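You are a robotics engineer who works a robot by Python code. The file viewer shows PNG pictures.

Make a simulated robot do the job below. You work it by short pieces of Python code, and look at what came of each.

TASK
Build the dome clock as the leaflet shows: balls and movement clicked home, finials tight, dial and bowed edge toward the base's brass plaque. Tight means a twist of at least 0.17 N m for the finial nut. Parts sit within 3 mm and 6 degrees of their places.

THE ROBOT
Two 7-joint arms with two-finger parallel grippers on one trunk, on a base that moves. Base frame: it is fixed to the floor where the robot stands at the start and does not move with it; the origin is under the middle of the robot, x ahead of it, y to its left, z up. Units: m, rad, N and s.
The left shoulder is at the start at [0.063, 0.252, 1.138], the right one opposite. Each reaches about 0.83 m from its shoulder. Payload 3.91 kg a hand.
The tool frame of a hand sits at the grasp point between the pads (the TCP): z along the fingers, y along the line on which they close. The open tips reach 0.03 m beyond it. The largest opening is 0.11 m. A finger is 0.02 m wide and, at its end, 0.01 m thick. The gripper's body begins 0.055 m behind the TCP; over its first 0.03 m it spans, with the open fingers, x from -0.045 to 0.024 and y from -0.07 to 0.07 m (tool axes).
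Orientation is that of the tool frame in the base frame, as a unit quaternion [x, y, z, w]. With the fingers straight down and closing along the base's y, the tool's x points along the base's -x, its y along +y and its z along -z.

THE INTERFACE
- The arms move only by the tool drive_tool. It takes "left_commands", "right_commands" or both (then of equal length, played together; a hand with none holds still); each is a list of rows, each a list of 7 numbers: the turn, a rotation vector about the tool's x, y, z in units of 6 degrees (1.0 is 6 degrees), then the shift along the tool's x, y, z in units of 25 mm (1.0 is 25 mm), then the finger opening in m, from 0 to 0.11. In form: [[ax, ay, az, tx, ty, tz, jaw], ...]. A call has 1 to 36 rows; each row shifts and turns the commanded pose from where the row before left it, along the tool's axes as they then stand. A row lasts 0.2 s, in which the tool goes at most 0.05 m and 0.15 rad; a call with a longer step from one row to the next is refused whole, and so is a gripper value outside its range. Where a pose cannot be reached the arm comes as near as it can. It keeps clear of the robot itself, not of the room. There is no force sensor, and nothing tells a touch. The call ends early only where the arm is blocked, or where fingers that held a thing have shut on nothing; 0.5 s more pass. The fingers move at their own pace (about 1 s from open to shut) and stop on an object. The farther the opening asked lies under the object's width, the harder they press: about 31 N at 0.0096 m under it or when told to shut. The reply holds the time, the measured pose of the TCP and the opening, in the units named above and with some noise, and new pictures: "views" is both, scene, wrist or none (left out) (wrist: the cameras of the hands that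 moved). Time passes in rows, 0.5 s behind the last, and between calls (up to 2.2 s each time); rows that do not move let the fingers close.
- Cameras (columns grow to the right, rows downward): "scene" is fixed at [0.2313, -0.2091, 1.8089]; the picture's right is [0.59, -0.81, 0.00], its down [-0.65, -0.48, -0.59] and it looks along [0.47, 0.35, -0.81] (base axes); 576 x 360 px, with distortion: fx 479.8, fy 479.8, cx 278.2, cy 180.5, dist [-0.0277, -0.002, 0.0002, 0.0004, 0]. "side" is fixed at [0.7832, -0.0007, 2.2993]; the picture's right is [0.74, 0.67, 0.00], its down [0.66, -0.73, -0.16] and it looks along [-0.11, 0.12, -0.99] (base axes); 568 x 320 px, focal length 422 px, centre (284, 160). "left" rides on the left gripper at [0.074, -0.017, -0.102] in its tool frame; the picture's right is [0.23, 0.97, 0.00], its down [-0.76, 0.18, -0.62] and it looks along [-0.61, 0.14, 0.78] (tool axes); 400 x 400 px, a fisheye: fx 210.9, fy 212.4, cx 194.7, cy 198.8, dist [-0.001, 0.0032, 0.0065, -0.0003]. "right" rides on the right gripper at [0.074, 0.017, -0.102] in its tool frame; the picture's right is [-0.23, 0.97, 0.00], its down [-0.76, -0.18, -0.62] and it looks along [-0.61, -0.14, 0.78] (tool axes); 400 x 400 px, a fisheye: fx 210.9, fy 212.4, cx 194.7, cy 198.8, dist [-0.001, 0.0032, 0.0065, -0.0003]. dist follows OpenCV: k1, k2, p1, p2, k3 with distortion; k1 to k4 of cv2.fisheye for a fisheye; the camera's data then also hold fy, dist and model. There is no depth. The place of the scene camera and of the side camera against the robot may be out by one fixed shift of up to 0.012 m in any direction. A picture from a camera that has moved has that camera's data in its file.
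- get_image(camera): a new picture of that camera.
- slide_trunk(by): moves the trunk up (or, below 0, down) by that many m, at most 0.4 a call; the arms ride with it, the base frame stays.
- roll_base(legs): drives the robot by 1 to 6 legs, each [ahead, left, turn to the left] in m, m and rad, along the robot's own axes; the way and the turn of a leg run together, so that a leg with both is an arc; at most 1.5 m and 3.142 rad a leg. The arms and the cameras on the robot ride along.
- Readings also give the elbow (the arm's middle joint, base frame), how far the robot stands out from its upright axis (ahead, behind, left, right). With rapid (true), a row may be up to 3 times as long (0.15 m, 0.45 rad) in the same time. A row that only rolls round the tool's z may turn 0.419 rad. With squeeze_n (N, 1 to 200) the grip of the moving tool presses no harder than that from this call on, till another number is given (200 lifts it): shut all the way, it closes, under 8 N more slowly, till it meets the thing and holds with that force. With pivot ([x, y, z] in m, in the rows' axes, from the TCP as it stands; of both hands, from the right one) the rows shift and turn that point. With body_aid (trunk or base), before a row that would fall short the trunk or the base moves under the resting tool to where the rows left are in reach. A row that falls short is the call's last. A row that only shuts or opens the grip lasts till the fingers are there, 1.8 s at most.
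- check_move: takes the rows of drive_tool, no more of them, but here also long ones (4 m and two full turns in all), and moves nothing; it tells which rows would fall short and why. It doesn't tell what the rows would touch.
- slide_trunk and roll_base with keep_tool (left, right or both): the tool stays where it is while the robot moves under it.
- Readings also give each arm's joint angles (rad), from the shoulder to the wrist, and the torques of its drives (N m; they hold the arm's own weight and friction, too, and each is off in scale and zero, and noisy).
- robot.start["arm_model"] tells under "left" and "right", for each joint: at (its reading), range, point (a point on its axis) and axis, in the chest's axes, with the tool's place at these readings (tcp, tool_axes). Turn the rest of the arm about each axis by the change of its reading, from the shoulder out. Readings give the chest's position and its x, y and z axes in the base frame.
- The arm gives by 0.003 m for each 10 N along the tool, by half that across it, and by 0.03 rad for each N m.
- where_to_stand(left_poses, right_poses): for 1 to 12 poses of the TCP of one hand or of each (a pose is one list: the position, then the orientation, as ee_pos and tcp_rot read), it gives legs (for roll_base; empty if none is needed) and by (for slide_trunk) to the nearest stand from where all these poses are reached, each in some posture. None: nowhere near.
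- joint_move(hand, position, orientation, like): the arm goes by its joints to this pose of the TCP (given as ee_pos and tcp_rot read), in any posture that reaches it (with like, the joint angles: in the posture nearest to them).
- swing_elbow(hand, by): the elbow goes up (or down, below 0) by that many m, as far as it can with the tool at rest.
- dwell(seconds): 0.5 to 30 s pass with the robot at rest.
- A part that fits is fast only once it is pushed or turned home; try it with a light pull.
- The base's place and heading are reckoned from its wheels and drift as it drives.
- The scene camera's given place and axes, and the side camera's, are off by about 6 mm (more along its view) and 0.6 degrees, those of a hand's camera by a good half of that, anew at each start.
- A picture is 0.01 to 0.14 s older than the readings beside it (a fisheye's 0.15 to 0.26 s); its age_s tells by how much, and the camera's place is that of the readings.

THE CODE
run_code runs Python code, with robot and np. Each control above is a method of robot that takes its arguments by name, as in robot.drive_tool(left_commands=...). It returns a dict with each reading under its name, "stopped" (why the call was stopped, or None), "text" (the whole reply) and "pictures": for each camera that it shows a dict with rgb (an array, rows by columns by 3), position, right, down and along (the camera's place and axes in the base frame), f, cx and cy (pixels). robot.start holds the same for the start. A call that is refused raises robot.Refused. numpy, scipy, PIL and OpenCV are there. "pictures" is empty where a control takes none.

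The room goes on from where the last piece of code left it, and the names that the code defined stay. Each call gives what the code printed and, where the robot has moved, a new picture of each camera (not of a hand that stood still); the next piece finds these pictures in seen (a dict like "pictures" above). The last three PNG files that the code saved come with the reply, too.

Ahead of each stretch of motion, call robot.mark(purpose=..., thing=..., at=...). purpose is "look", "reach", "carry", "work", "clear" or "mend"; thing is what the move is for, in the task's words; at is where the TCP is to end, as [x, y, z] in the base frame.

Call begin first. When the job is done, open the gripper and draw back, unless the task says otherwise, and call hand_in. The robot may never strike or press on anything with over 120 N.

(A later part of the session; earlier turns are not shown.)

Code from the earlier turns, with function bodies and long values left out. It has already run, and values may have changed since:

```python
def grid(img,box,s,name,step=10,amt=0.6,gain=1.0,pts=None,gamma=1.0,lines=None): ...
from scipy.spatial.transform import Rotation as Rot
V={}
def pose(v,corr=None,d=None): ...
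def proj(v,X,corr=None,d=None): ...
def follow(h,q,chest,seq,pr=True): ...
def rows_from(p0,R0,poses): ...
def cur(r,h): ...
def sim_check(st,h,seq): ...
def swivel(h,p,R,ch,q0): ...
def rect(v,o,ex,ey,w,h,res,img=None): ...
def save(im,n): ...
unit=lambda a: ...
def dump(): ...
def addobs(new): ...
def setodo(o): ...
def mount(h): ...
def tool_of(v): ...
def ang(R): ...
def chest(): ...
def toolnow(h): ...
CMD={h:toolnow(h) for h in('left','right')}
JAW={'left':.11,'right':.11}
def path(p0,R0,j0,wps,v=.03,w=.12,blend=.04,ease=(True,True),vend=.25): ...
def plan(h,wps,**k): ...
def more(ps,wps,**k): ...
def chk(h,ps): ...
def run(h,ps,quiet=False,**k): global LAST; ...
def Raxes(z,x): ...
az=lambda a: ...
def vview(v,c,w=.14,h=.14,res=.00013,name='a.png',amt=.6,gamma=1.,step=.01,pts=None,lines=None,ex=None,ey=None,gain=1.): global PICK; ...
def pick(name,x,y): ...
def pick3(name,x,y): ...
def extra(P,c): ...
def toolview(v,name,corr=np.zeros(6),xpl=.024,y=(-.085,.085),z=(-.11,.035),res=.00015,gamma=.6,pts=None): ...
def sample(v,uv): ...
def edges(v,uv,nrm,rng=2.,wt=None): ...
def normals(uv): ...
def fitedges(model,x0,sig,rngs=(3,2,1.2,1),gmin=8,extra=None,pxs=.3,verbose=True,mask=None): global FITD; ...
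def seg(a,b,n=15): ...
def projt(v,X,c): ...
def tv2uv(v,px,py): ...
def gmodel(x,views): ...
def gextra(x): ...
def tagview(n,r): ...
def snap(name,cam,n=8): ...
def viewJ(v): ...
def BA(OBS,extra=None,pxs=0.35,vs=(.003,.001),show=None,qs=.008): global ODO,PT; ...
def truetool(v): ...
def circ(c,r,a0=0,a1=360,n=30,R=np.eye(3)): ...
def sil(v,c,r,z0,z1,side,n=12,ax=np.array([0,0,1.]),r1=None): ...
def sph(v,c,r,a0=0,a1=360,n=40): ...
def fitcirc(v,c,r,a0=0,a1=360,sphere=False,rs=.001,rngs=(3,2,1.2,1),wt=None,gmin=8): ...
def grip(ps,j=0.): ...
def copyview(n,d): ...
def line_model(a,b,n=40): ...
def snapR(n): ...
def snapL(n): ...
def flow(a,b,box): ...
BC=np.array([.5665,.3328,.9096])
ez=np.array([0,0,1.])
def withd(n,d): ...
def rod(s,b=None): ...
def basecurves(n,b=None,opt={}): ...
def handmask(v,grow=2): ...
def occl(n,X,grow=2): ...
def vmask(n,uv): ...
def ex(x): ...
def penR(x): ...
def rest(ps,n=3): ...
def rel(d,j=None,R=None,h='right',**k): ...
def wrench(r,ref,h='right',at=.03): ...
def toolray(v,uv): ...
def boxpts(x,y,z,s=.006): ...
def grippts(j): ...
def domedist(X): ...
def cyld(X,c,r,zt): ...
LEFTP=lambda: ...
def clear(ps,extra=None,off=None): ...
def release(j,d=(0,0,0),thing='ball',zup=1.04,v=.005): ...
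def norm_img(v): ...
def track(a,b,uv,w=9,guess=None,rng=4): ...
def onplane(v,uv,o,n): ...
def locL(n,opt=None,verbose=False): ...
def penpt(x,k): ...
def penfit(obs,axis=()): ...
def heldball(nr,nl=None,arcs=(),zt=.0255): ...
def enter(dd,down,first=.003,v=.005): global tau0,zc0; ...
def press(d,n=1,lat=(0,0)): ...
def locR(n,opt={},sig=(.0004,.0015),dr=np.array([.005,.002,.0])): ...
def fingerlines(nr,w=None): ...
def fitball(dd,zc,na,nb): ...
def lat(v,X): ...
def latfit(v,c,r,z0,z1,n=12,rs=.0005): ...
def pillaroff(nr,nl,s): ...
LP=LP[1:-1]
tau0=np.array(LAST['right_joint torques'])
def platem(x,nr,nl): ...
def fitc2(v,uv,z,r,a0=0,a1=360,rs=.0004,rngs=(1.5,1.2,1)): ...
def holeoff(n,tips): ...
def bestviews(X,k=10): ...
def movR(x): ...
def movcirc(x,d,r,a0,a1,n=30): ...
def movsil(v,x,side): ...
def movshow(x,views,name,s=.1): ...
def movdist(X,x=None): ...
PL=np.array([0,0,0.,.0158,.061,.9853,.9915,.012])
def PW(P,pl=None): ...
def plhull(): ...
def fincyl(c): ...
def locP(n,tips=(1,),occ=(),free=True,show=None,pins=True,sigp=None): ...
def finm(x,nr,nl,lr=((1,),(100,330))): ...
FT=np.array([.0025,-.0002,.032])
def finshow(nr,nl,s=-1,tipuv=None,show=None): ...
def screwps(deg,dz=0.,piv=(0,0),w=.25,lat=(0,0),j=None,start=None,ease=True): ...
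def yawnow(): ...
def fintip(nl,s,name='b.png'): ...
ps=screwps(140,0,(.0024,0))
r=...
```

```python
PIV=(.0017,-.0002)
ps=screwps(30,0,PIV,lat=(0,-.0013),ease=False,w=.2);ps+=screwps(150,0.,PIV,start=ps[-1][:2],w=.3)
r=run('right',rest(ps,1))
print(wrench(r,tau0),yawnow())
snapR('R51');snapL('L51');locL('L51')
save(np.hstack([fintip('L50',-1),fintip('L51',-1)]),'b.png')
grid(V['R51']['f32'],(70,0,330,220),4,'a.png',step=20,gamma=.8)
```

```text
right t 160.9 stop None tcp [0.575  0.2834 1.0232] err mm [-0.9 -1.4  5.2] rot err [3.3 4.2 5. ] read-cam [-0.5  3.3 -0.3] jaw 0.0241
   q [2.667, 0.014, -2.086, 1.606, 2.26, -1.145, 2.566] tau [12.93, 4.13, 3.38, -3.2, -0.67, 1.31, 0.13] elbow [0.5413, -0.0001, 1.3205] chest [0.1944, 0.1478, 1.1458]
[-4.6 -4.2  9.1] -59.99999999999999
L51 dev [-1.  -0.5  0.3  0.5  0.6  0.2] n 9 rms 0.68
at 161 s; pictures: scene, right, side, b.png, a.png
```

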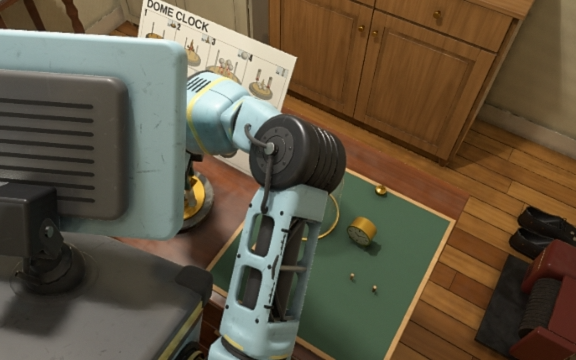

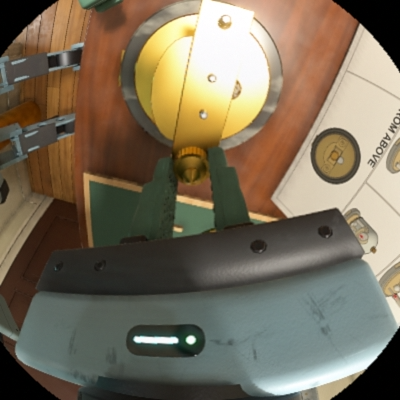

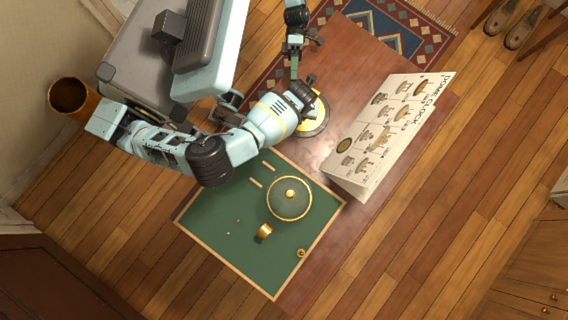

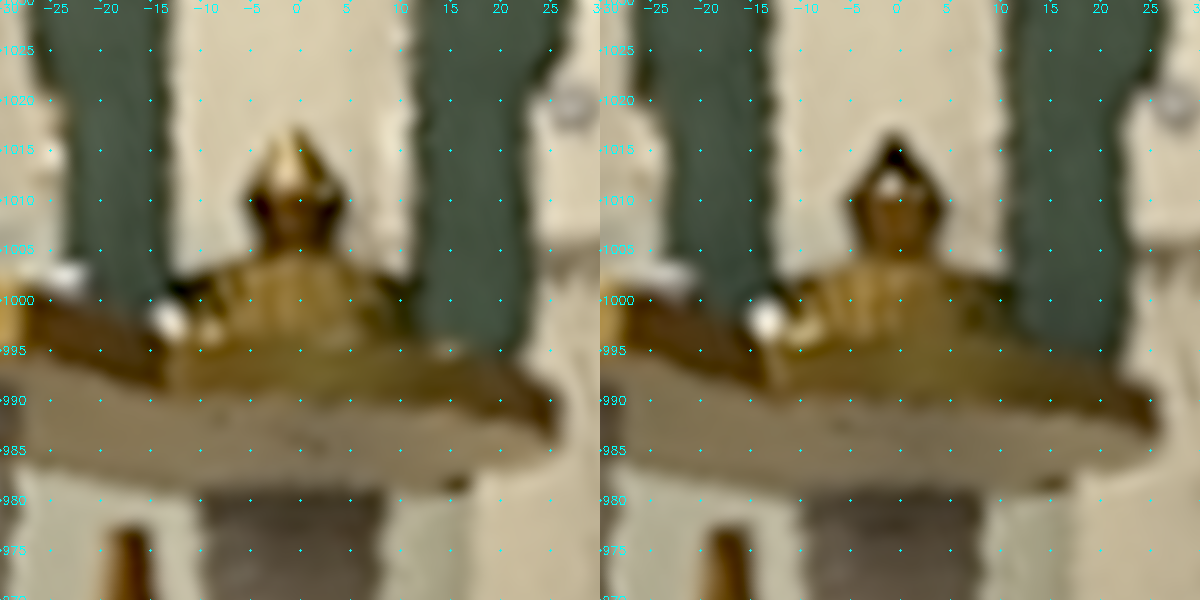

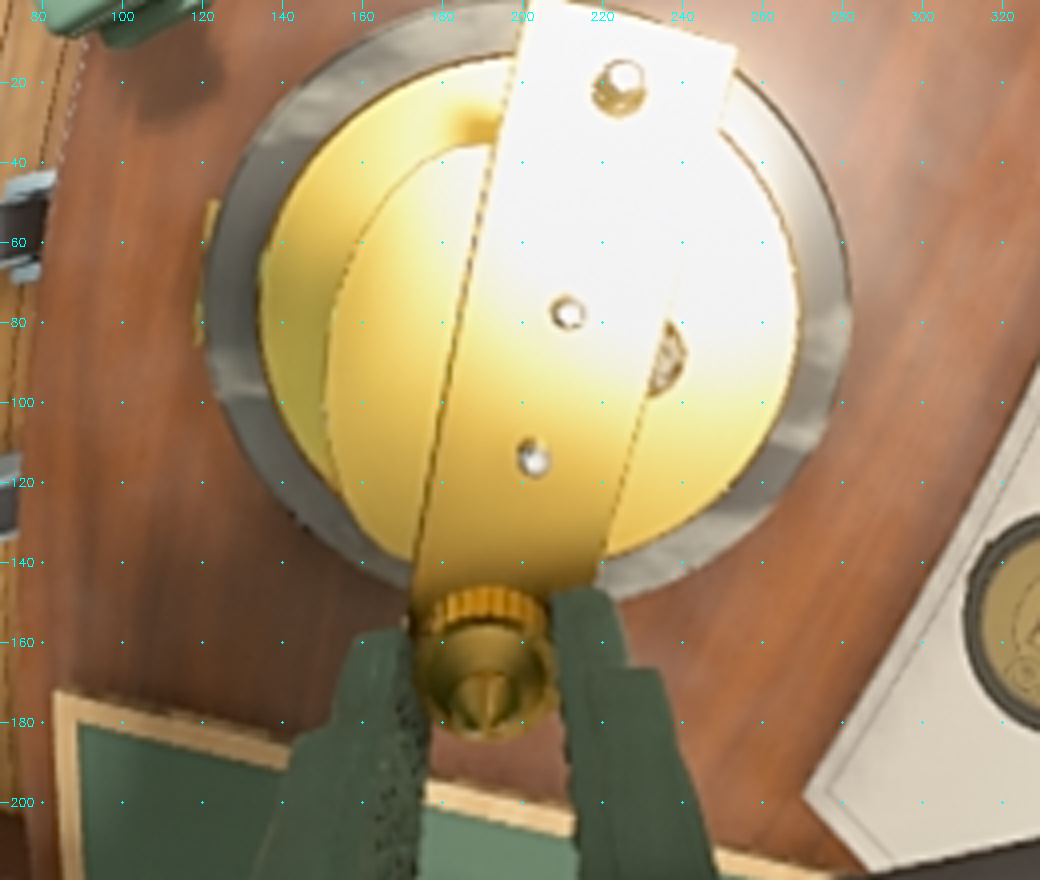

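```python
def rectv(n,c,w,h,res=.0002):
    v=V[n];p=pose(v)[1];d=unit((c-p)*[1,1,0]);ex=np.cross(d,ez);ey=-ez
    return rect(v,c-ex*w/2-ey*h/2,ex,ey,w,h,res,v['f32'])
c0=rod(-1)*[1,1,0]+ez*1.005
for n in('L47','L48','L49','L50','L51'):
    c=c0+ez*(.0148+.002 if n=='L47' else .002 if n=='L48' else 0)
    im=rectv(n,c,.016,.032)[:,:,2];zs=c[2]+.016-np.arange(im.shape[0])*.0002
    bg=np.median(im[:10,30:50]);prof=np.clip((bg-im[:,35:66])/(bg-25),0,1).sum(1)*.2
    print(n,' '.join('%.1f'%a for a in prof[10:85:4]))
print(' '.join('%.1f'%(a*1000-1000) for a in zs[10:85:4]))
for n in('L49','L50','L51'):
    im=rectv(n,rod(-1)*[1,1,0]+ez*.981,.012,.008).mean((1,2));g=np.abs(np.diff(im));i=np.arange(len(g))+.5;w=np.maximum(g-g.max()*.4,0);print(n,'pillar top',985-(w@i/w.sum())*.2)
ims=[]
for n in('R47','R49','R50','R51'):
    p,R=truetool(n);cc=p+R@FT;L=[circ(cc,.012),circ(cc+ez*.0113,.012),seg(cc,cc+ez*.026,2)]
    ims.append(grid(V[n]['f32'],(165,138,220,193),10,None,gamma=.6,step=5))
save(np.vstack([np.hstack(ims[:2]),np.hstack(ims[2:])]),'c.png')
p,R=truetool('R51');locP('R51',tips=(),occ=[fincyl(p+R@FT)],show=(110,0,300,190))
p,R=truetool('R50');locP('R50',tips=(),occ=[fincyl(p+R@FT)])
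for n in('R49','R50','R51'):
    p,R=truetool(n);print(n,((p+R@[.0017,-.0002,.032]-rod(-1)*[1,1,0])*1000).round(1))
```

```text
L47 0.2 0.3 0.4 0.9 1.5 2.1 2.7 3.2 3.7 4.1 4.7 5.5 6.0 6.1 6.1 6.0 5.8 5.7 5.7
L48 0.4 0.7 1.4 2.5 3.3 3.7 3.9 4.2 4.6 5.3 5.9 6.2 6.1 5.9 5.7 5.4 5.4 5.6 5.9
L49 0.2 0.4 0.9 1.7 2.4 2.9 3.1 3.5 4.3 5.3 6.0 6.1 6.1 6.0 5.9 5.8 5.8 5.9 6.0
L50 0.1 0.3 0.9 1.6 2.2 2.7 3.3 3.7 4.2 4.9 5.6 5.9 6.0 6.0 5.9 5.7 5.7 5.7 5.9
L51 0.1 0.2 0.5 1.2 2.0 2.6 3.3 4.0 4.4 4.6 5.1 5.7 6.0 6.0 5.8 5.7 5.6 5.5 5.6
19.0 18.2 17.4 16.6 15.8 15.0 14.2 13.4 12.6 11.8 11.0 10.2 9.4 8.6 7.8 7.0 6.2 5.4 4.6
L49 pillar top 981.222969538365
L50 pillar top 981.4250961900761
L51 pillar top 981.438766848803
edge res 0.13/0.44(13) 0.06/0.00(1) -0.12/0.19(2) 0.32/0.39(4) - -0.15/0.37(6) -0.01/0.35(14) -0.05/0.29(75) 0.04/0.39(71)
R51 dev [ 0.  -0.  -0.1 -2.2 -0.2  1.1] true tcp [0.5726 0.2823 1.024 ] (np.float64(-59.28), array([ 0.0007,  0.0117, -0.9999])) true-cmd [-3.4 -2.5  6. ] true-cam [-2.5 -1.1  0.8]
   plate [ -1.43  -1.4   -1.84  16.46  60.49 985.29 984.89  11.96   1.42   2.1 ]
edge res -0.11/0.17(5) - - - 0.03/0.19(12) -0.02/0.19(14) -0.03/0.26(14) 0.15/0.22(70) -0.20/0.43(62)
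R50 dev [ 0.1  0.1  0.   2.2 -0.8 -0.8] true tcp [0.5723 0.287  1.025 ] (np.float64(120.42), array([ 0.0057, -0.0049, -1.    ])) true-cmd [-3.7  2.2  7. ] true-cam [-0.8 -0.2  2.2]
   plate [ -0.83  -2.32   4.28  15.76  60.66 985.27 993.57  12.02   0.02   2.1 ]
R49 [ -0.5  -0.1 991.7]
R50 [ -1.2  -0.2 993. ]
R51 [ -3.2  -1.7 992. ]
at 161 s; pictures: c.png, a.png
```

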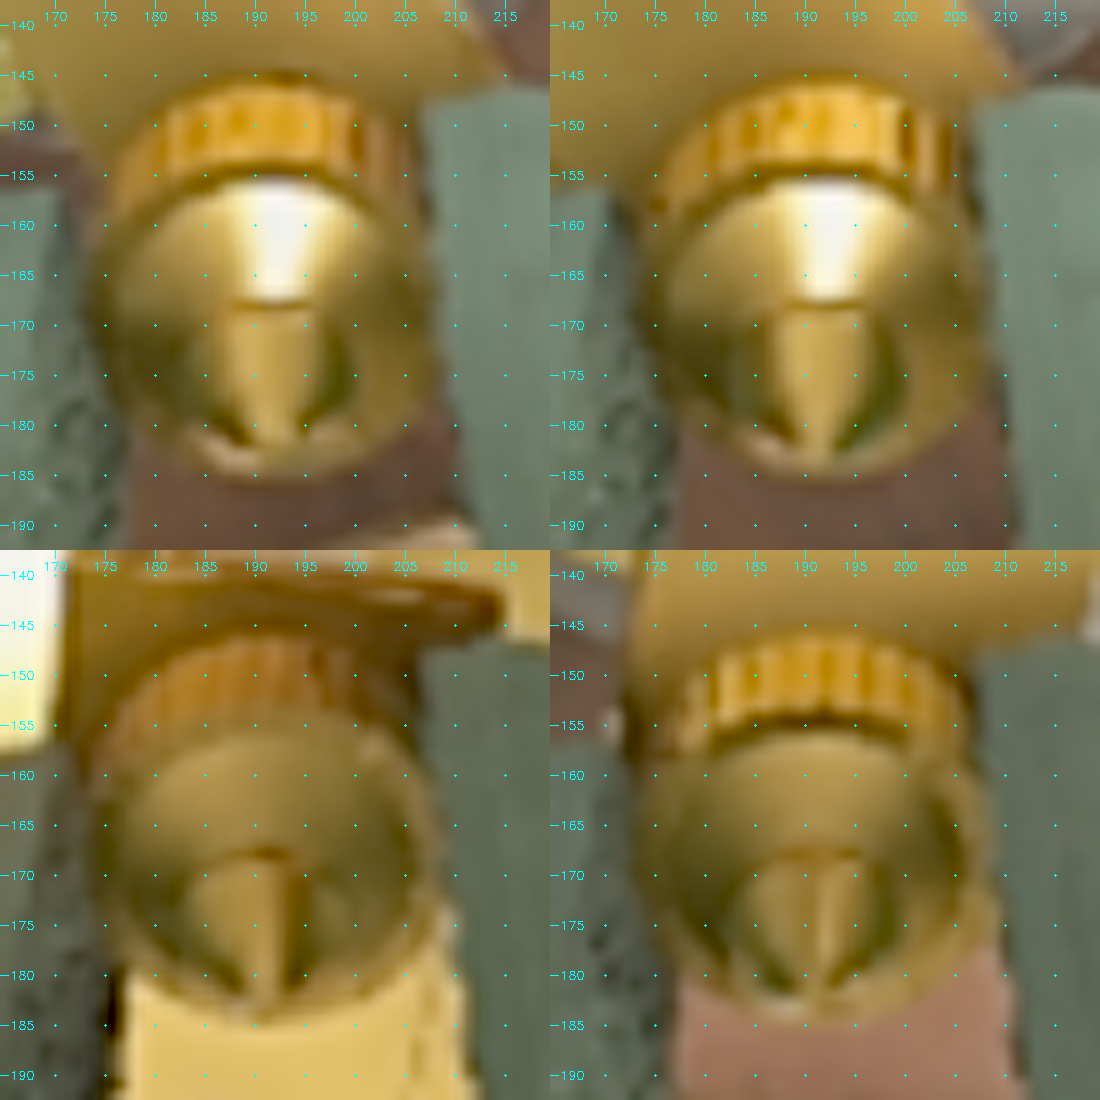

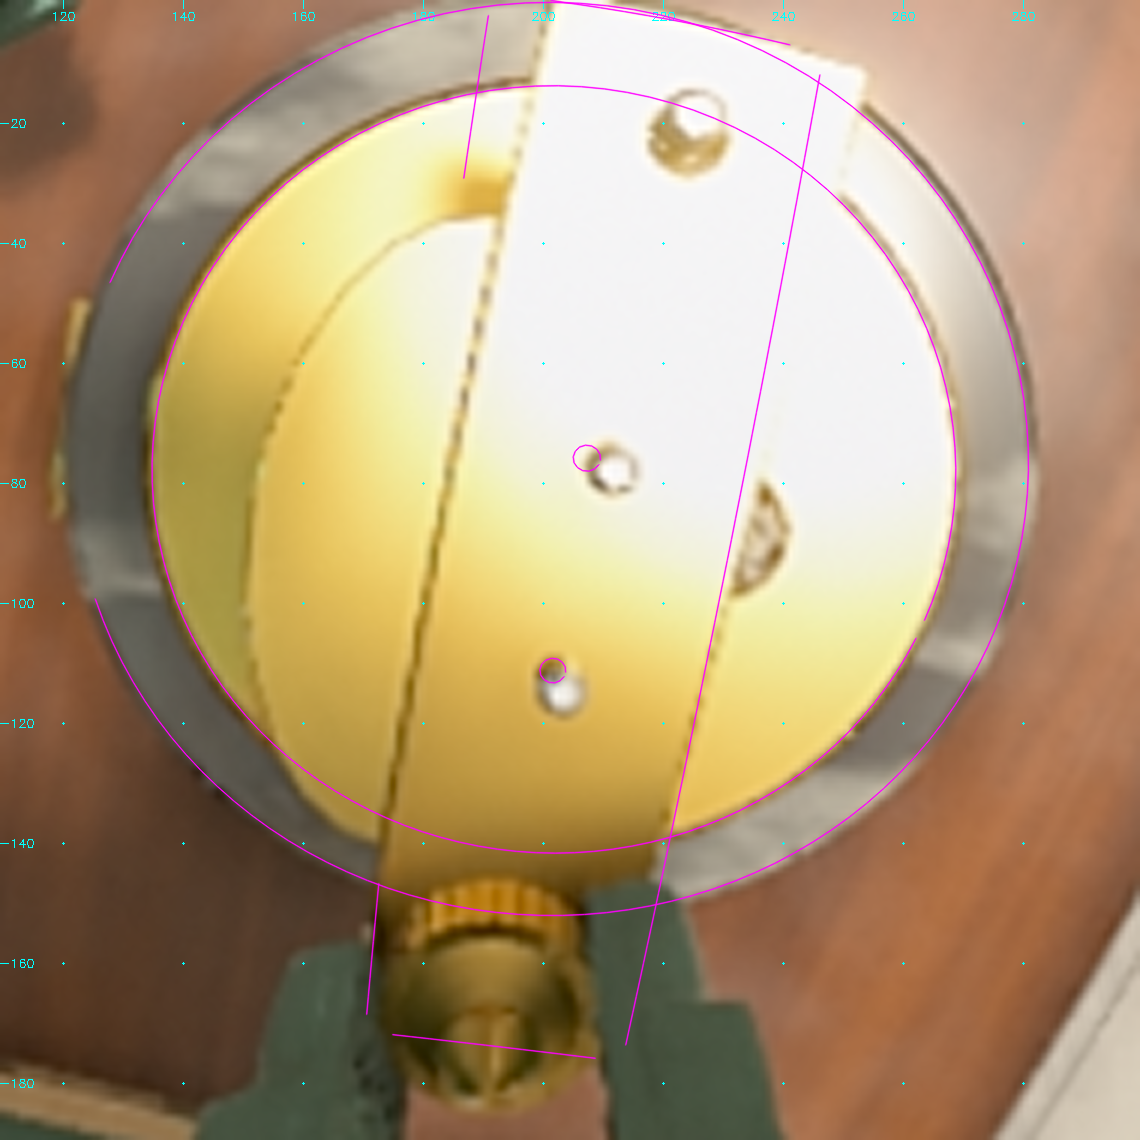

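```python
L=[seg(rod(s),rod(s)+ez*.087,2) for s in(1,-1)]+[seg(BC,BC+ez*.07,2)]
ims=[vview(n,BC*[1,1,0]+[0,0,.945],.2,.16,.00033,'a.png',step=.02,gamma=.8,lines=L) for n in('L47','L49','L50','L51')]
save(np.vstack([np.hstack(ims[:2]),np.hstack(ims[2:])]),'a.png')
for m in('L47','L49','L50','L51'): print(m,latfit(m,rod(-1),.009,.04,.06)[1:],latfit(m,rod(1),.009,.02,.06)[1:])
locL('L51',verbose=True);print(LP)
snap('D4','side')
save(np.hstack([grid(V[n]['f32'],(270,80,340,150),9,None) for n in('D3','D4')]),'b.png')
```

```text
L47 (np.float64(-0.0005553725428171417), np.float64(0.008719616873781784)) (np.float64(-0.00038694731970046435), np.float64(0.00895187302723499))
L49 (np.float64(-0.0007759446719005988), np.float64(0.008721740204700788)) (np.float64(-0.0005301931921692886), np.float64(0.008924679086434831))
L50 (np.float64(-0.0007613457889653672), np.float64(0.008764469054409947)) (np.float64(-0.0005040739555526746), np.float64(0.008898630616001537))
L51 (np.float64(-0.0006899112176623014), np.float64(0.008658033030495971)) (np.float64(-0.00036475299667566353), np.float64(0.008736757825710425))
L51 dev [-1.  -0.5  0.3  0.5  0.6  0.2] n 9 rms 0.68
[(array([-0.31, -1.06]), 0.95), (array([-0.5, -1. ]), 0.9), (array([-0.56, -0.88]), 1.0), (array([-1.  ,  1.88]), 0.99), (array([-0.25, -0.31]), 0.94), (array([-0.19, -0.56]), 0.96), (array([-0.25, -0.56]), 1.0), (array([-0.25, -0.56]), 0.99), (array([-0.5 , -1.06]), 1.0)]
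[((126, 138), array([0.5015, 0.3298, 0.906 ])), ((110, 155), array([0.4814, 0.3422, 0.899 ])), ((147, 13), array([0.5961, 0.3933, 0.906 ])), ((117, 75), array([0.5325, 0.3901, 0.903 ])), ((133, 187), array([0.4583, 0.1421, 0.886 ])), ((170, 36), array([0.7464, 0.1997, 0.886 ])), ((232, 12), array([0.7786, 0.2664, 0.9844])), ((218, 25), array([0.7722, 0.2311, 0.9678])), ((101, 128), array([0.4944, 0.3798, 0.9   ]))]
at 161 s; pictures: a.png, b.png
```

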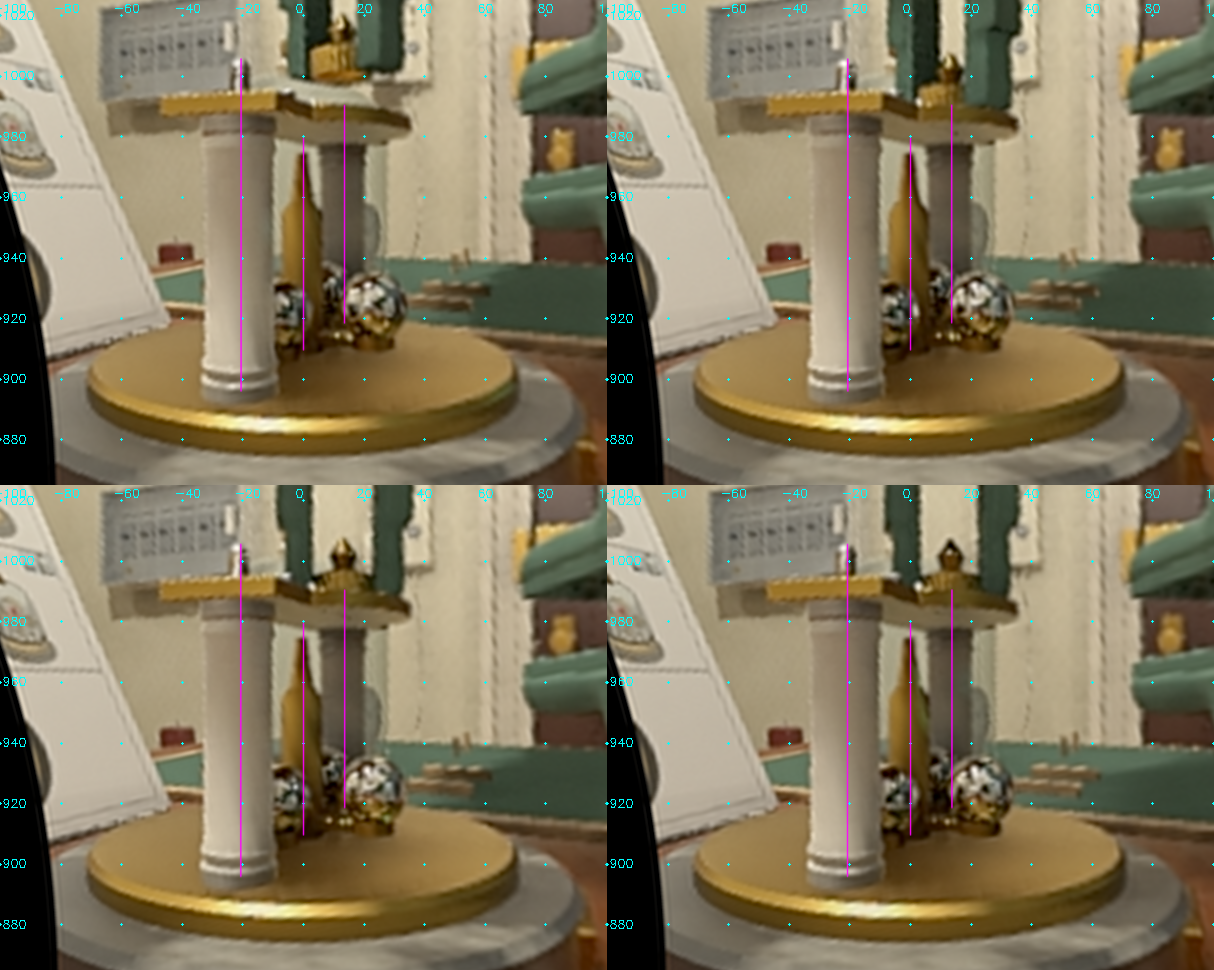

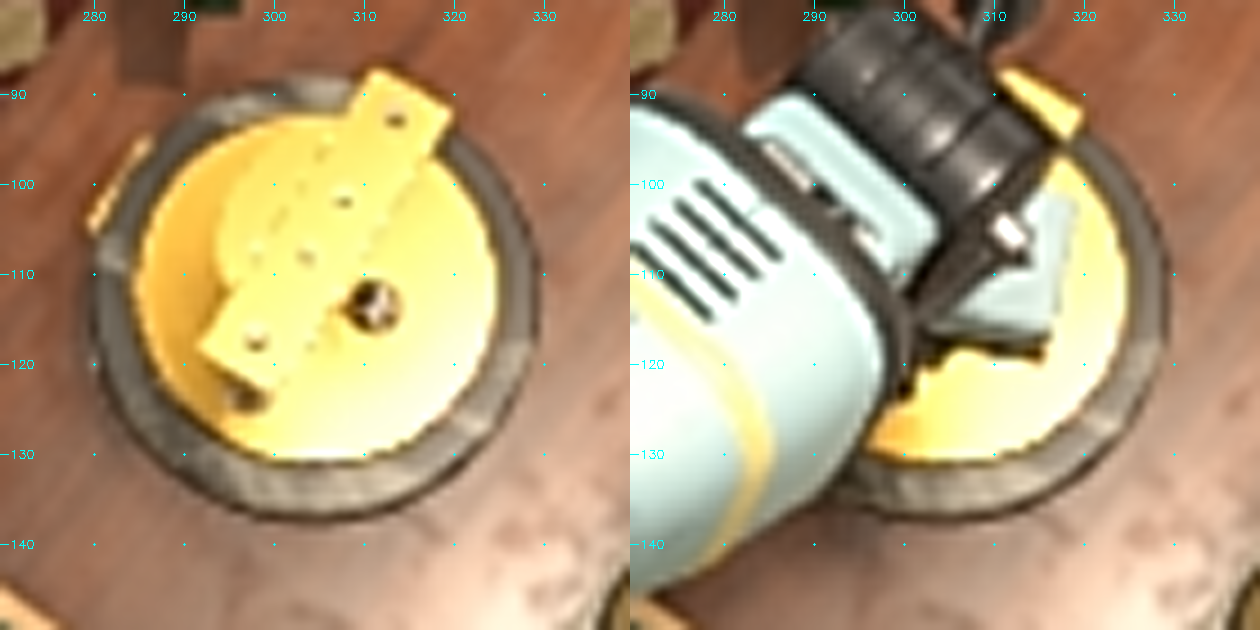

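```python
snapR('R52');snapL('L52');locL('L52')
n='R52'
obs=[(rod(1)*[1,1,0]+ez*.9965,(225.7,18.3)),(PW([0,.01195,.992]),(211.7,77.7)),(PW([0,-.01195,.992]),(203.4,115.3))]
for X,uv in obs: print(proj(n,X),uv)
print(np.abs(V['R52']['f32']-V['R51']['f32']).mean())
p,R=truetool(n);locP(n,tips=(),occ=[fincyl(p+R@FT)],show=(110,0,300,190),pts=[(X,np.array(uv)) for X,uv in obs[:1]],free=False)
p,R=truetool(n);print(n,((p+R@[.0017,-.0002,.032]-rod(-1)*[1,1,0])*1000).round(1))
save(np.hstack([fintip('L50',-1),fintip('L52',-1)]),'b.png')
```

```text
L52 dev [-0.8 -0.5  0.2  0.5  0.7  0.3] n 9 rms 0.69
[215.5326  17.7239] (225.7, 18.3)
[206.0983  76.7888] (211.7, 77.7)
[200.5707 113.7479] (203.4, 115.3)
0.40663126
edge res 0.12/0.50(14) -0.04/0.00(1) - 0.93/0.18(4) - 0.33/0.38(12) -0.73/0.61(11) 0.01/0.58(71) 0.23/0.41(75)
R52 dev [-3.  16.9  0.1 -5.9 -1.3  0.6] true tcp [0.5707 0.2826 1.0239] (np.float64(-58.68), array([ 0.0142,  0.013 , -0.9998])) true-cmd [-5.3 -2.3  5.9] true-cam [-4.4 -0.8  0.7]
   plate [ -3.07  -0.35   5.89  16.46  60.49 985.29 991.5   11.96   0.51   2.1 ]
R52 [ -4.6  -1.4 991.9]
at 161 s; pictures: a.png, b.png
```

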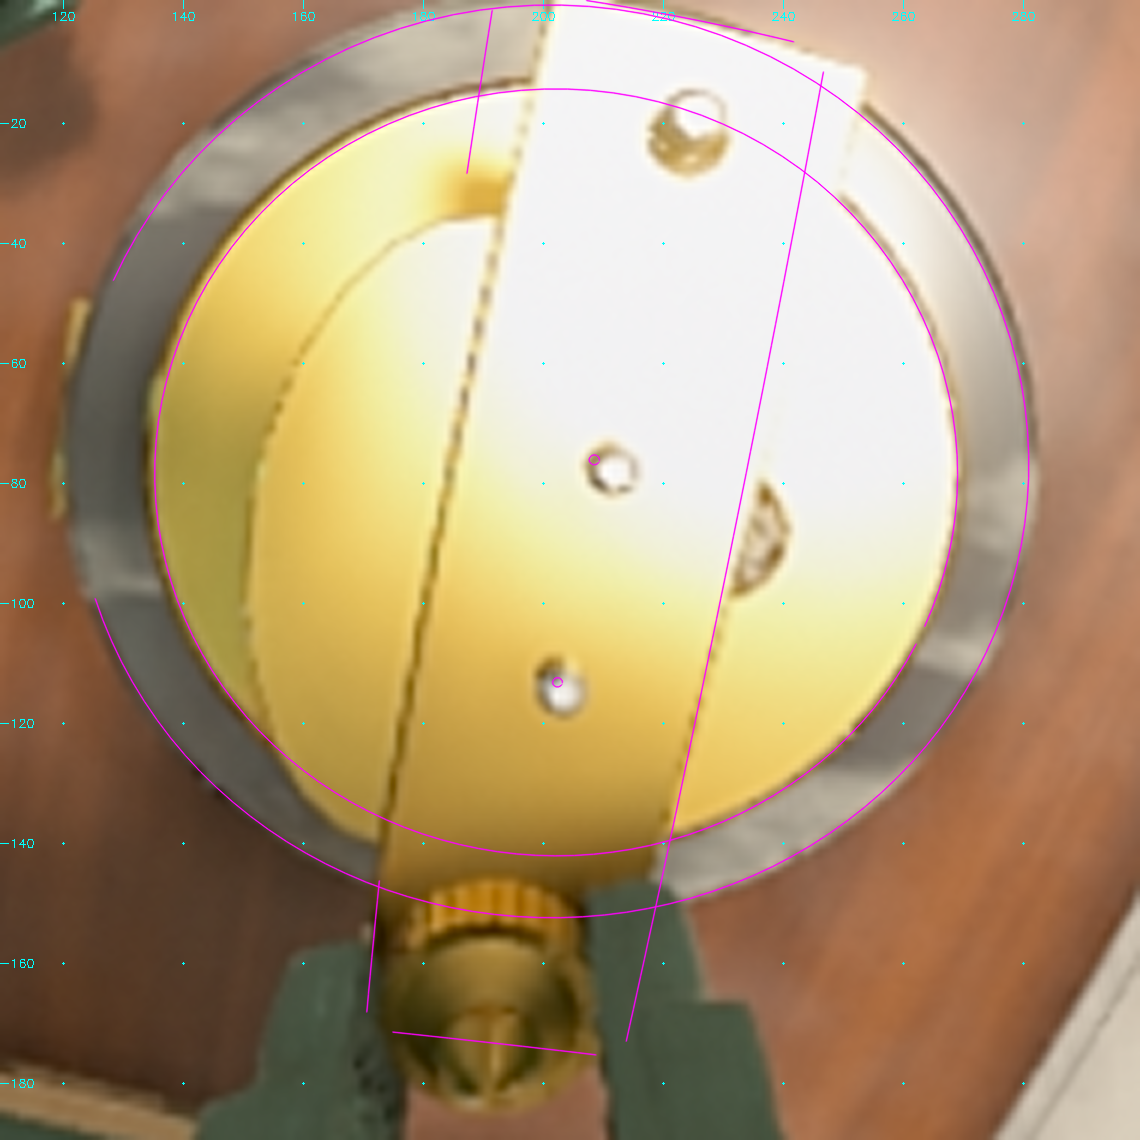

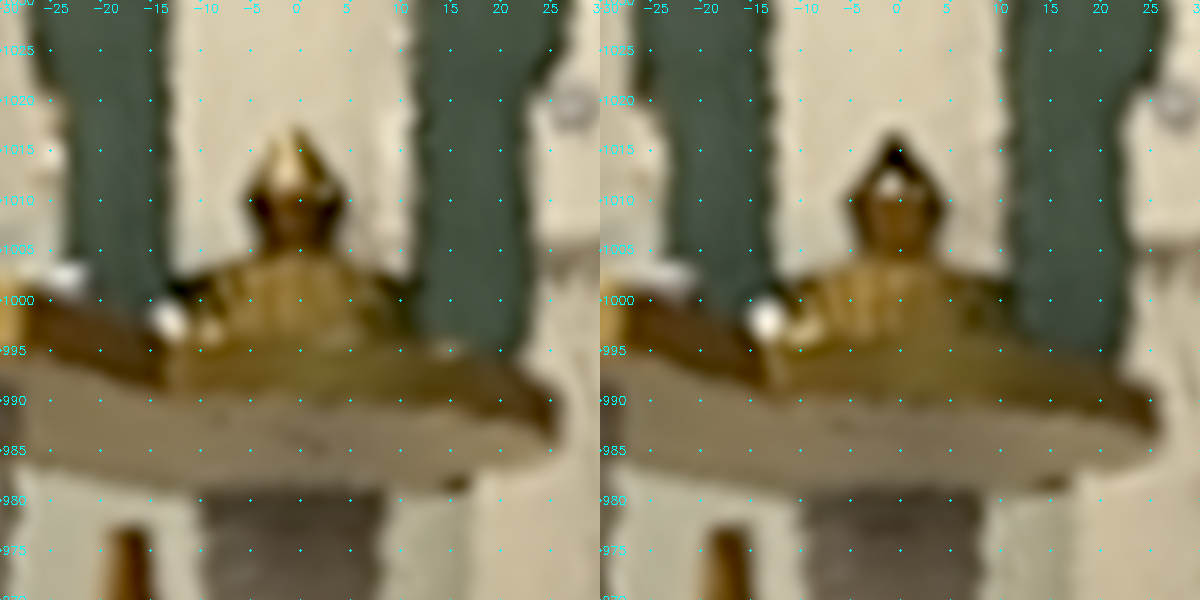

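```python
ps=screwps(20,0,PIV,lat=(-.0006,-.0008),ease=False,w=.2);c,R=ps[-1][:2]
ps+=[(c,R,0.),(c+ez*.004,R,0.),(c+ez*.0075,R,0.)]
r=run('right',rest(ps,2))
print(wrench(r,tau0),yawnow())
snapR('R53');snapL('L53');locL('L53')
save(np.hstack([fintip('L52',-1),fintip('L53',-1)]),'b.png')
n='R53';p,R=truetool(n);locP(n,tips=(),occ=[fincyl(p+R@FT)],show=(90,0,280,190),free=False)
```

```text
right t 162.3 stop None tcp [0.5736 0.2836 1.0233] err mm [-1.3 -0.1 -2.2] rot err [ 3.2  2.2 -0.2] read-cam [ 0.5  2.9 -0.4] jaw 0.0241
   q [2.71, -0.005, -2.129, 1.618, 2.311, -1.105, 2.896] tau [17.6, 8.39, 5.71, -4.87, -0.19, -0.61, 0.09] elbow [0.5336, 0.003, 1.3284] chest [0.1963, 0.1491, 1.1468]
[-2.   4.4 -9.3] -79.99999999999999
L53 dev [ 0.5  0.5 -0.3  0.2 -0.1 -0.5] n 9 rms 0.10
edge res 0.22/0.47(35) - -0.09/0.13(8) -0.18/0.08(7) - -0.06/0.39(14) -0.02/0.70(13) -0.12/0.23(70) 0.10/0.44(57)
R53 dev [-0.1 -0.1 -0.   2.3  0.4  1.8] true tcp [0.5749 0.2824 1.0238] (np.float64(-79.57), array([ 0.0043,  0.0112, -0.9999])) true-cmd [ 0.  -1.4 -1.7] true-cam [ 1.3 -1.3  0.6]
   plate [  0.31  -1.45   6.23  15.96  60.65 985.32 991.52  11.96   1.88   2.1 ]
at 162 s; pictures: scene, right, side, b.png, a.png
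```

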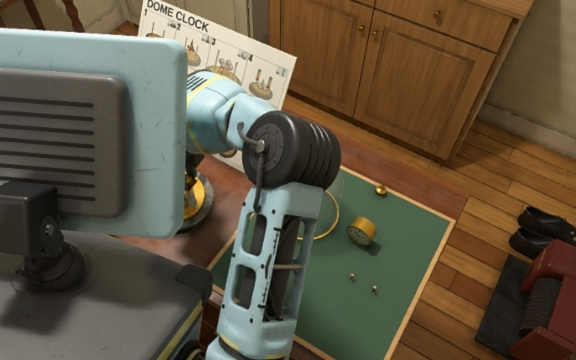

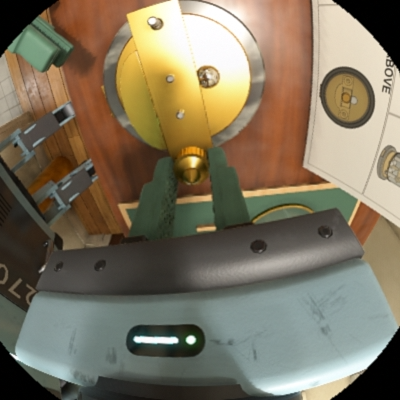

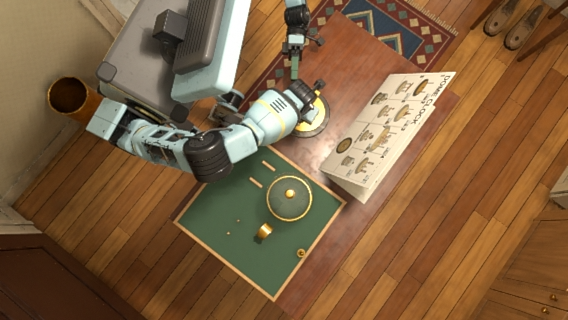

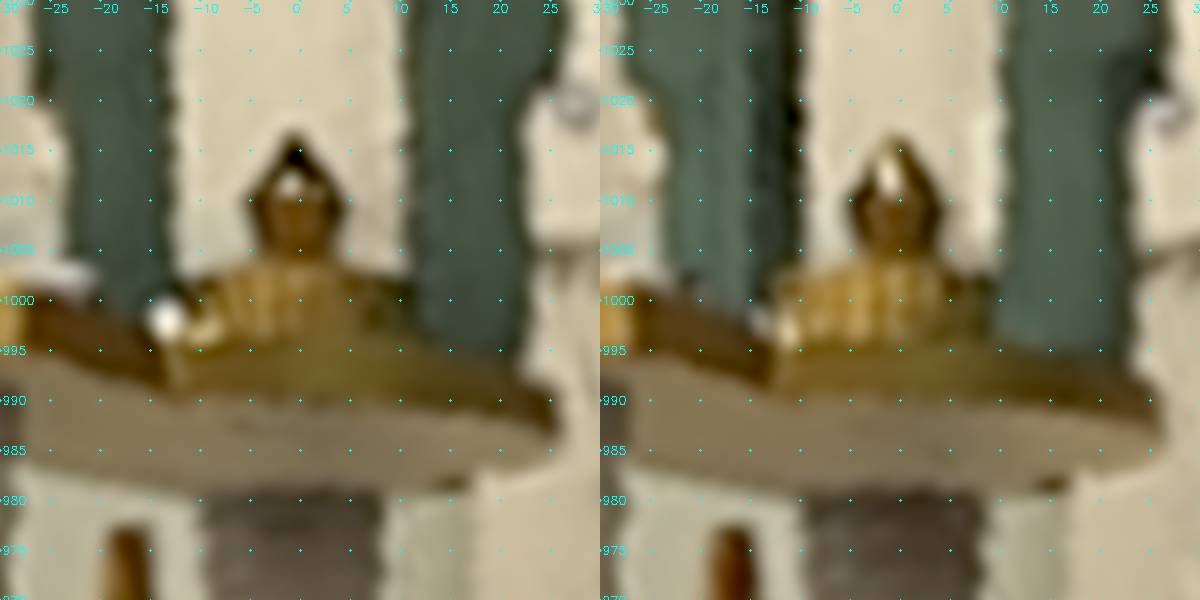

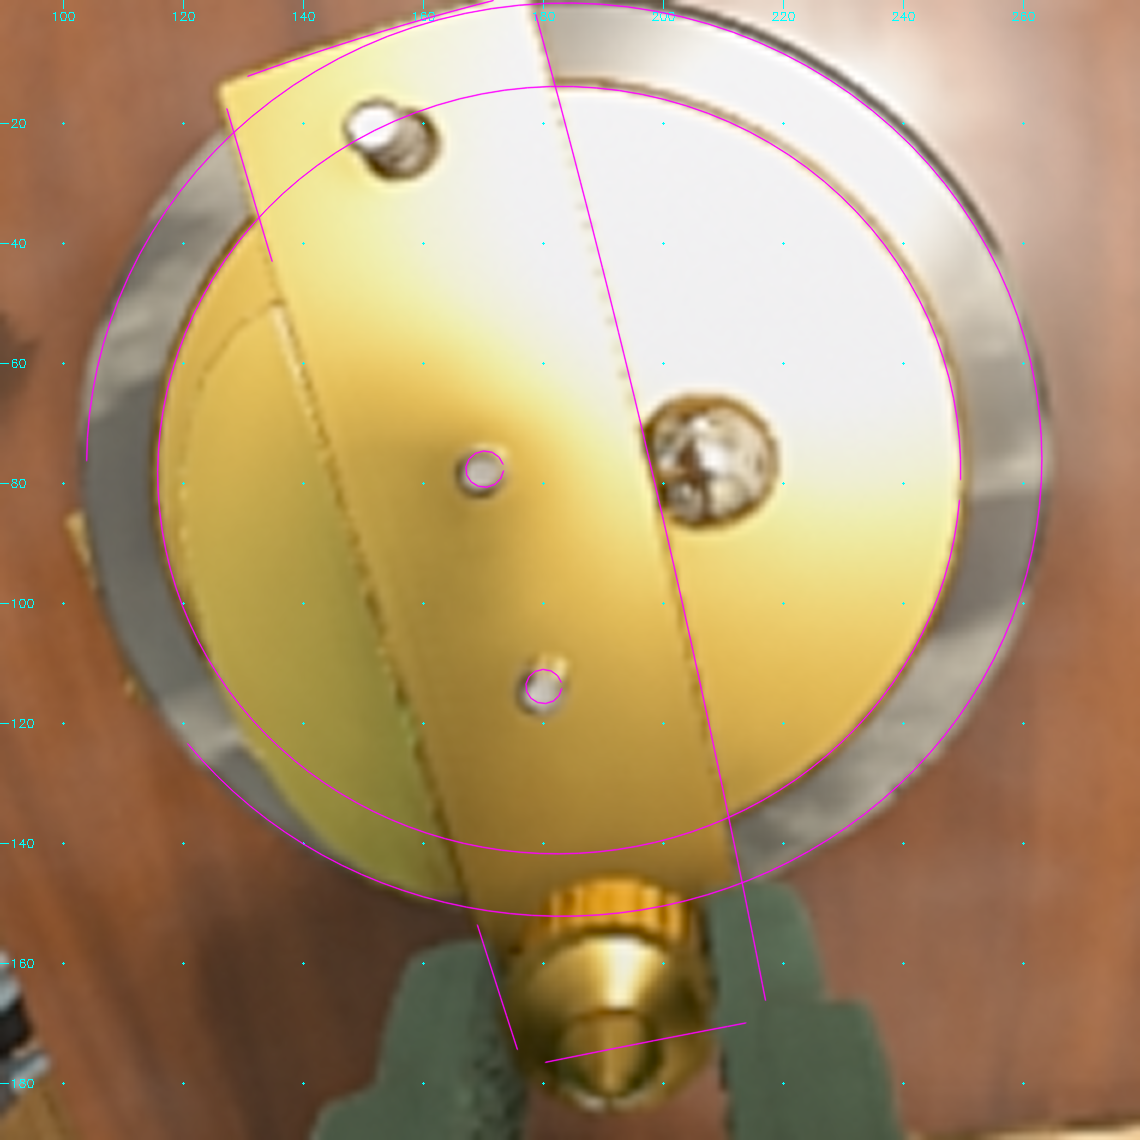

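```python
AX=np.array([.5745,.2857,0])
def cycle(z,back=340,fwd=340,dz=.0009,sq=12,wf=.38,go=True,nrest=2):
    c,R=CMD['right'];A=AX+ez*z
    ps=[]
    if abs(c[2]-z)>.002: ps.append((c*[1,1,0]+ez*z,R,0.));c=ps[-1][0]
    ps.append((c,R,.033))
    ps+=screwps(-back,c[2]-z,lat=(A-c)[:2],j=.033,start=(c,R),w=.41)
    ps=grip(ps)
    if not go: return chk('right',ps)
    robot.mark(purpose="work",thing="finial",at=list(A-ez*dz))
    r=run('right',ps,squeeze_n=sq)
    global tau0
    tau0=np.array(r['right_joint torques'])
    if r['stopped'] or not .021<r['right_gripper_width']<.027: return r
    if fwd: r=run('right',rest(screwps(fwd,dz,w=wf),nrest))
    return r
def finz(n,s=-1,zt=1.0165):
    c=rod(s)*[1,1,0]+ez*(zt-.004);im=rectv(n,c,.02,.016,.0001)[:,:,2];zs=c[2]+.008-np.arange(im.shape[0])*.0001
    bg=np.median(im[:15,70:130]);prof=np.clip((bg-im[:,35:150]-12)/(bg-50),0,1).sum(1)*.1
    zz=[zs[np.argmax(prof>t)] for t in(2,3,4,5,6)]
    im=rectv(n,rod(s)*[1,1,0]+ez*.981,.012,.008).mean((1,2));g=np.abs(np.diff(im));i=np.arange(len(g))+.5;w=np.maximum(g-g.max()*.4,0);zp=985-(w@i/w.sum())*.2
    print(n,(np.array(zz)*1000).round(1),'pillar',round(zp,2),'rel',round(np.mean(zz)*1000-zp,2))
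for n in('L50','L51','L53'):finz(n)
print(cycle(1.0225,go=False))
r=cycle(1.0225)
snapR('R54');snapL('L54');locL('L54');finz('L54')
save(np.hstack([fintip('L53',-1),fintip('L54',-1)]),'b.png')
```

```text
L50 [1016.2 1015.5 1014.7 1013.7 1012.9] pillar 981.43 rel 33.17
L51 [1016.2 1015.6 1014.8 1014.1 1013.5] pillar 981.44 rel 33.4
L53 [1015.9 1015.3 1014.2 1012.9 1012.1] pillar 981.29 rel 32.79
(19, 'every row is in reach')
right t 167.2 stop None tcp [0.5743 0.2857 1.0226] err mm [-0.2  0.   0.1] rot err [-0.7  2.1  3.8] read-cam [0.2 1.  0.7] jaw 0.0228
   q [2.197, 0.124, -1.532, 1.606, 1.735, -1.623, -2.793] tau [16.46, 1.9, 7.66, 0.13, 0.07, 0.26, 0.06] elbow [0.5964, -0.0168, 1.1919] chest [0.1958, 0.148, 1.1475]
right t 171.1 stop None tcp [0.5742 0.2854 1.0218] err mm [-0.3 -0.3  0.2] rot err [ 1.8  5.7 -5.9] read-cam [0.2 3.4 1.3] jaw 0.0226
   q [2.698, -0.009, -2.121, 1.606, 2.306, -1.117, 2.901] tau [14.69, 6.25, 5.79, -3.02, -0.06, 0.27, 0.06] elbow [0.5379, 0.0037, 1.3292] chest [0.196, 0.148, 1.1471]
L54 dev [ 0.1  0.3  0.2  0.1  0.1 -0. ] n 9 rms 0.15
L54 [1014.8 1014.  1013.2 1012.4 1011.9] pillar 981.25 rel 32.01
at 171 s; pictures: scene, side, b.png
```

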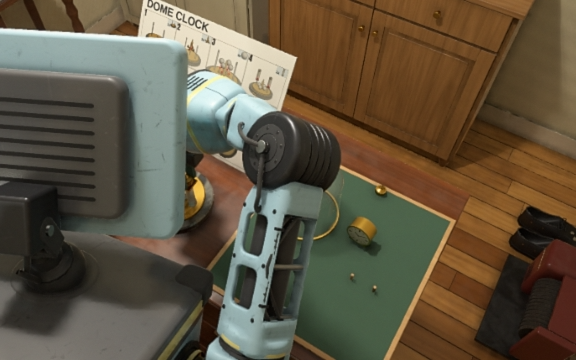

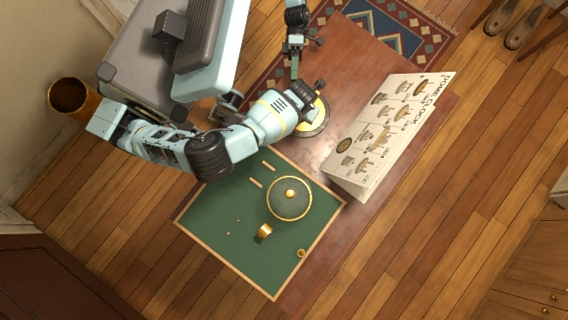

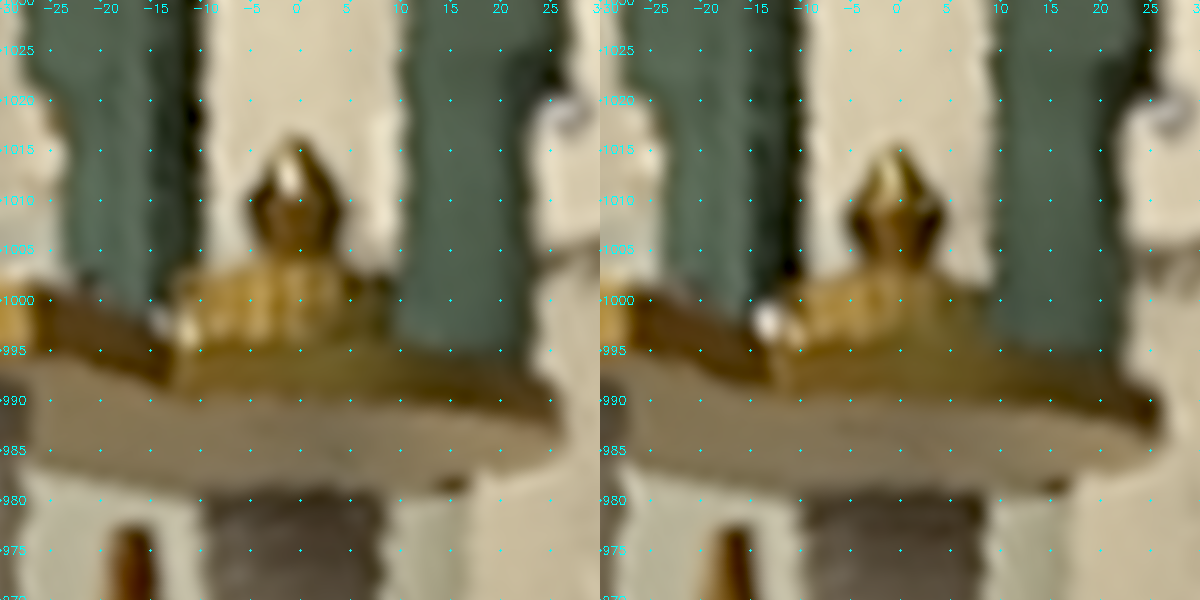

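```python
r=cycle(1.0217,dz=.00076)
snapR('R55');snapL('L55');locL('L55');finz('L55',zt=1.015)
save(np.hstack([fintip('L54',-1),fintip('L55',-1)]),'b.png')
save(np.hstack([grid(V[n]['f32'],(160,130,225,195),9,None,gamma=.7) for n in('R54','R55')]),'a.png')
```

```text
right t 176.1 stop None tcp [0.5741 0.2858 1.0227] err mm [-0.4  0.1  1. ] rot err [-2.  1.  3.] read-cam [0.3 3.4 0.7] jaw 0.0244
   q [2.203, 0.122, -1.543, 1.604, 1.74, -1.616, -2.794] tau [16.49, 2.27, 8.07, 0.09, 0.08, 0.2, 0.12] elbow [0.6017, -0.0198, 1.1936] chest [0.1958, 0.148, 1.1478]
right t 180.5 stop None tcp [0.5734 0.287  1.0211] err mm [-1.1  1.3  0.2] rot err [0.5 6.4 0.8] read-cam [1.  0.6 0.2] jaw 0.0244
   q [2.677, 0.0, -2.103, 1.606, 2.279, -1.129, 2.913] tau [17.64, 7.74, 6.67, -4.4, -0.15, 0.13, 0.16] elbow [0.5354, 0.003, 1.3265] chest [0.1968, 0.1468, 1.1485]
L55 dev [ 0.   0.4 -0.1  0.  -0.   0.1] n 9 rms 0.07
L55 [1013.5 1012.9 1012.4 1011.8 1010.9] pillar 981.3 rel 31.0
at 181 s; pictures: scene, side, b.png, a.png
```

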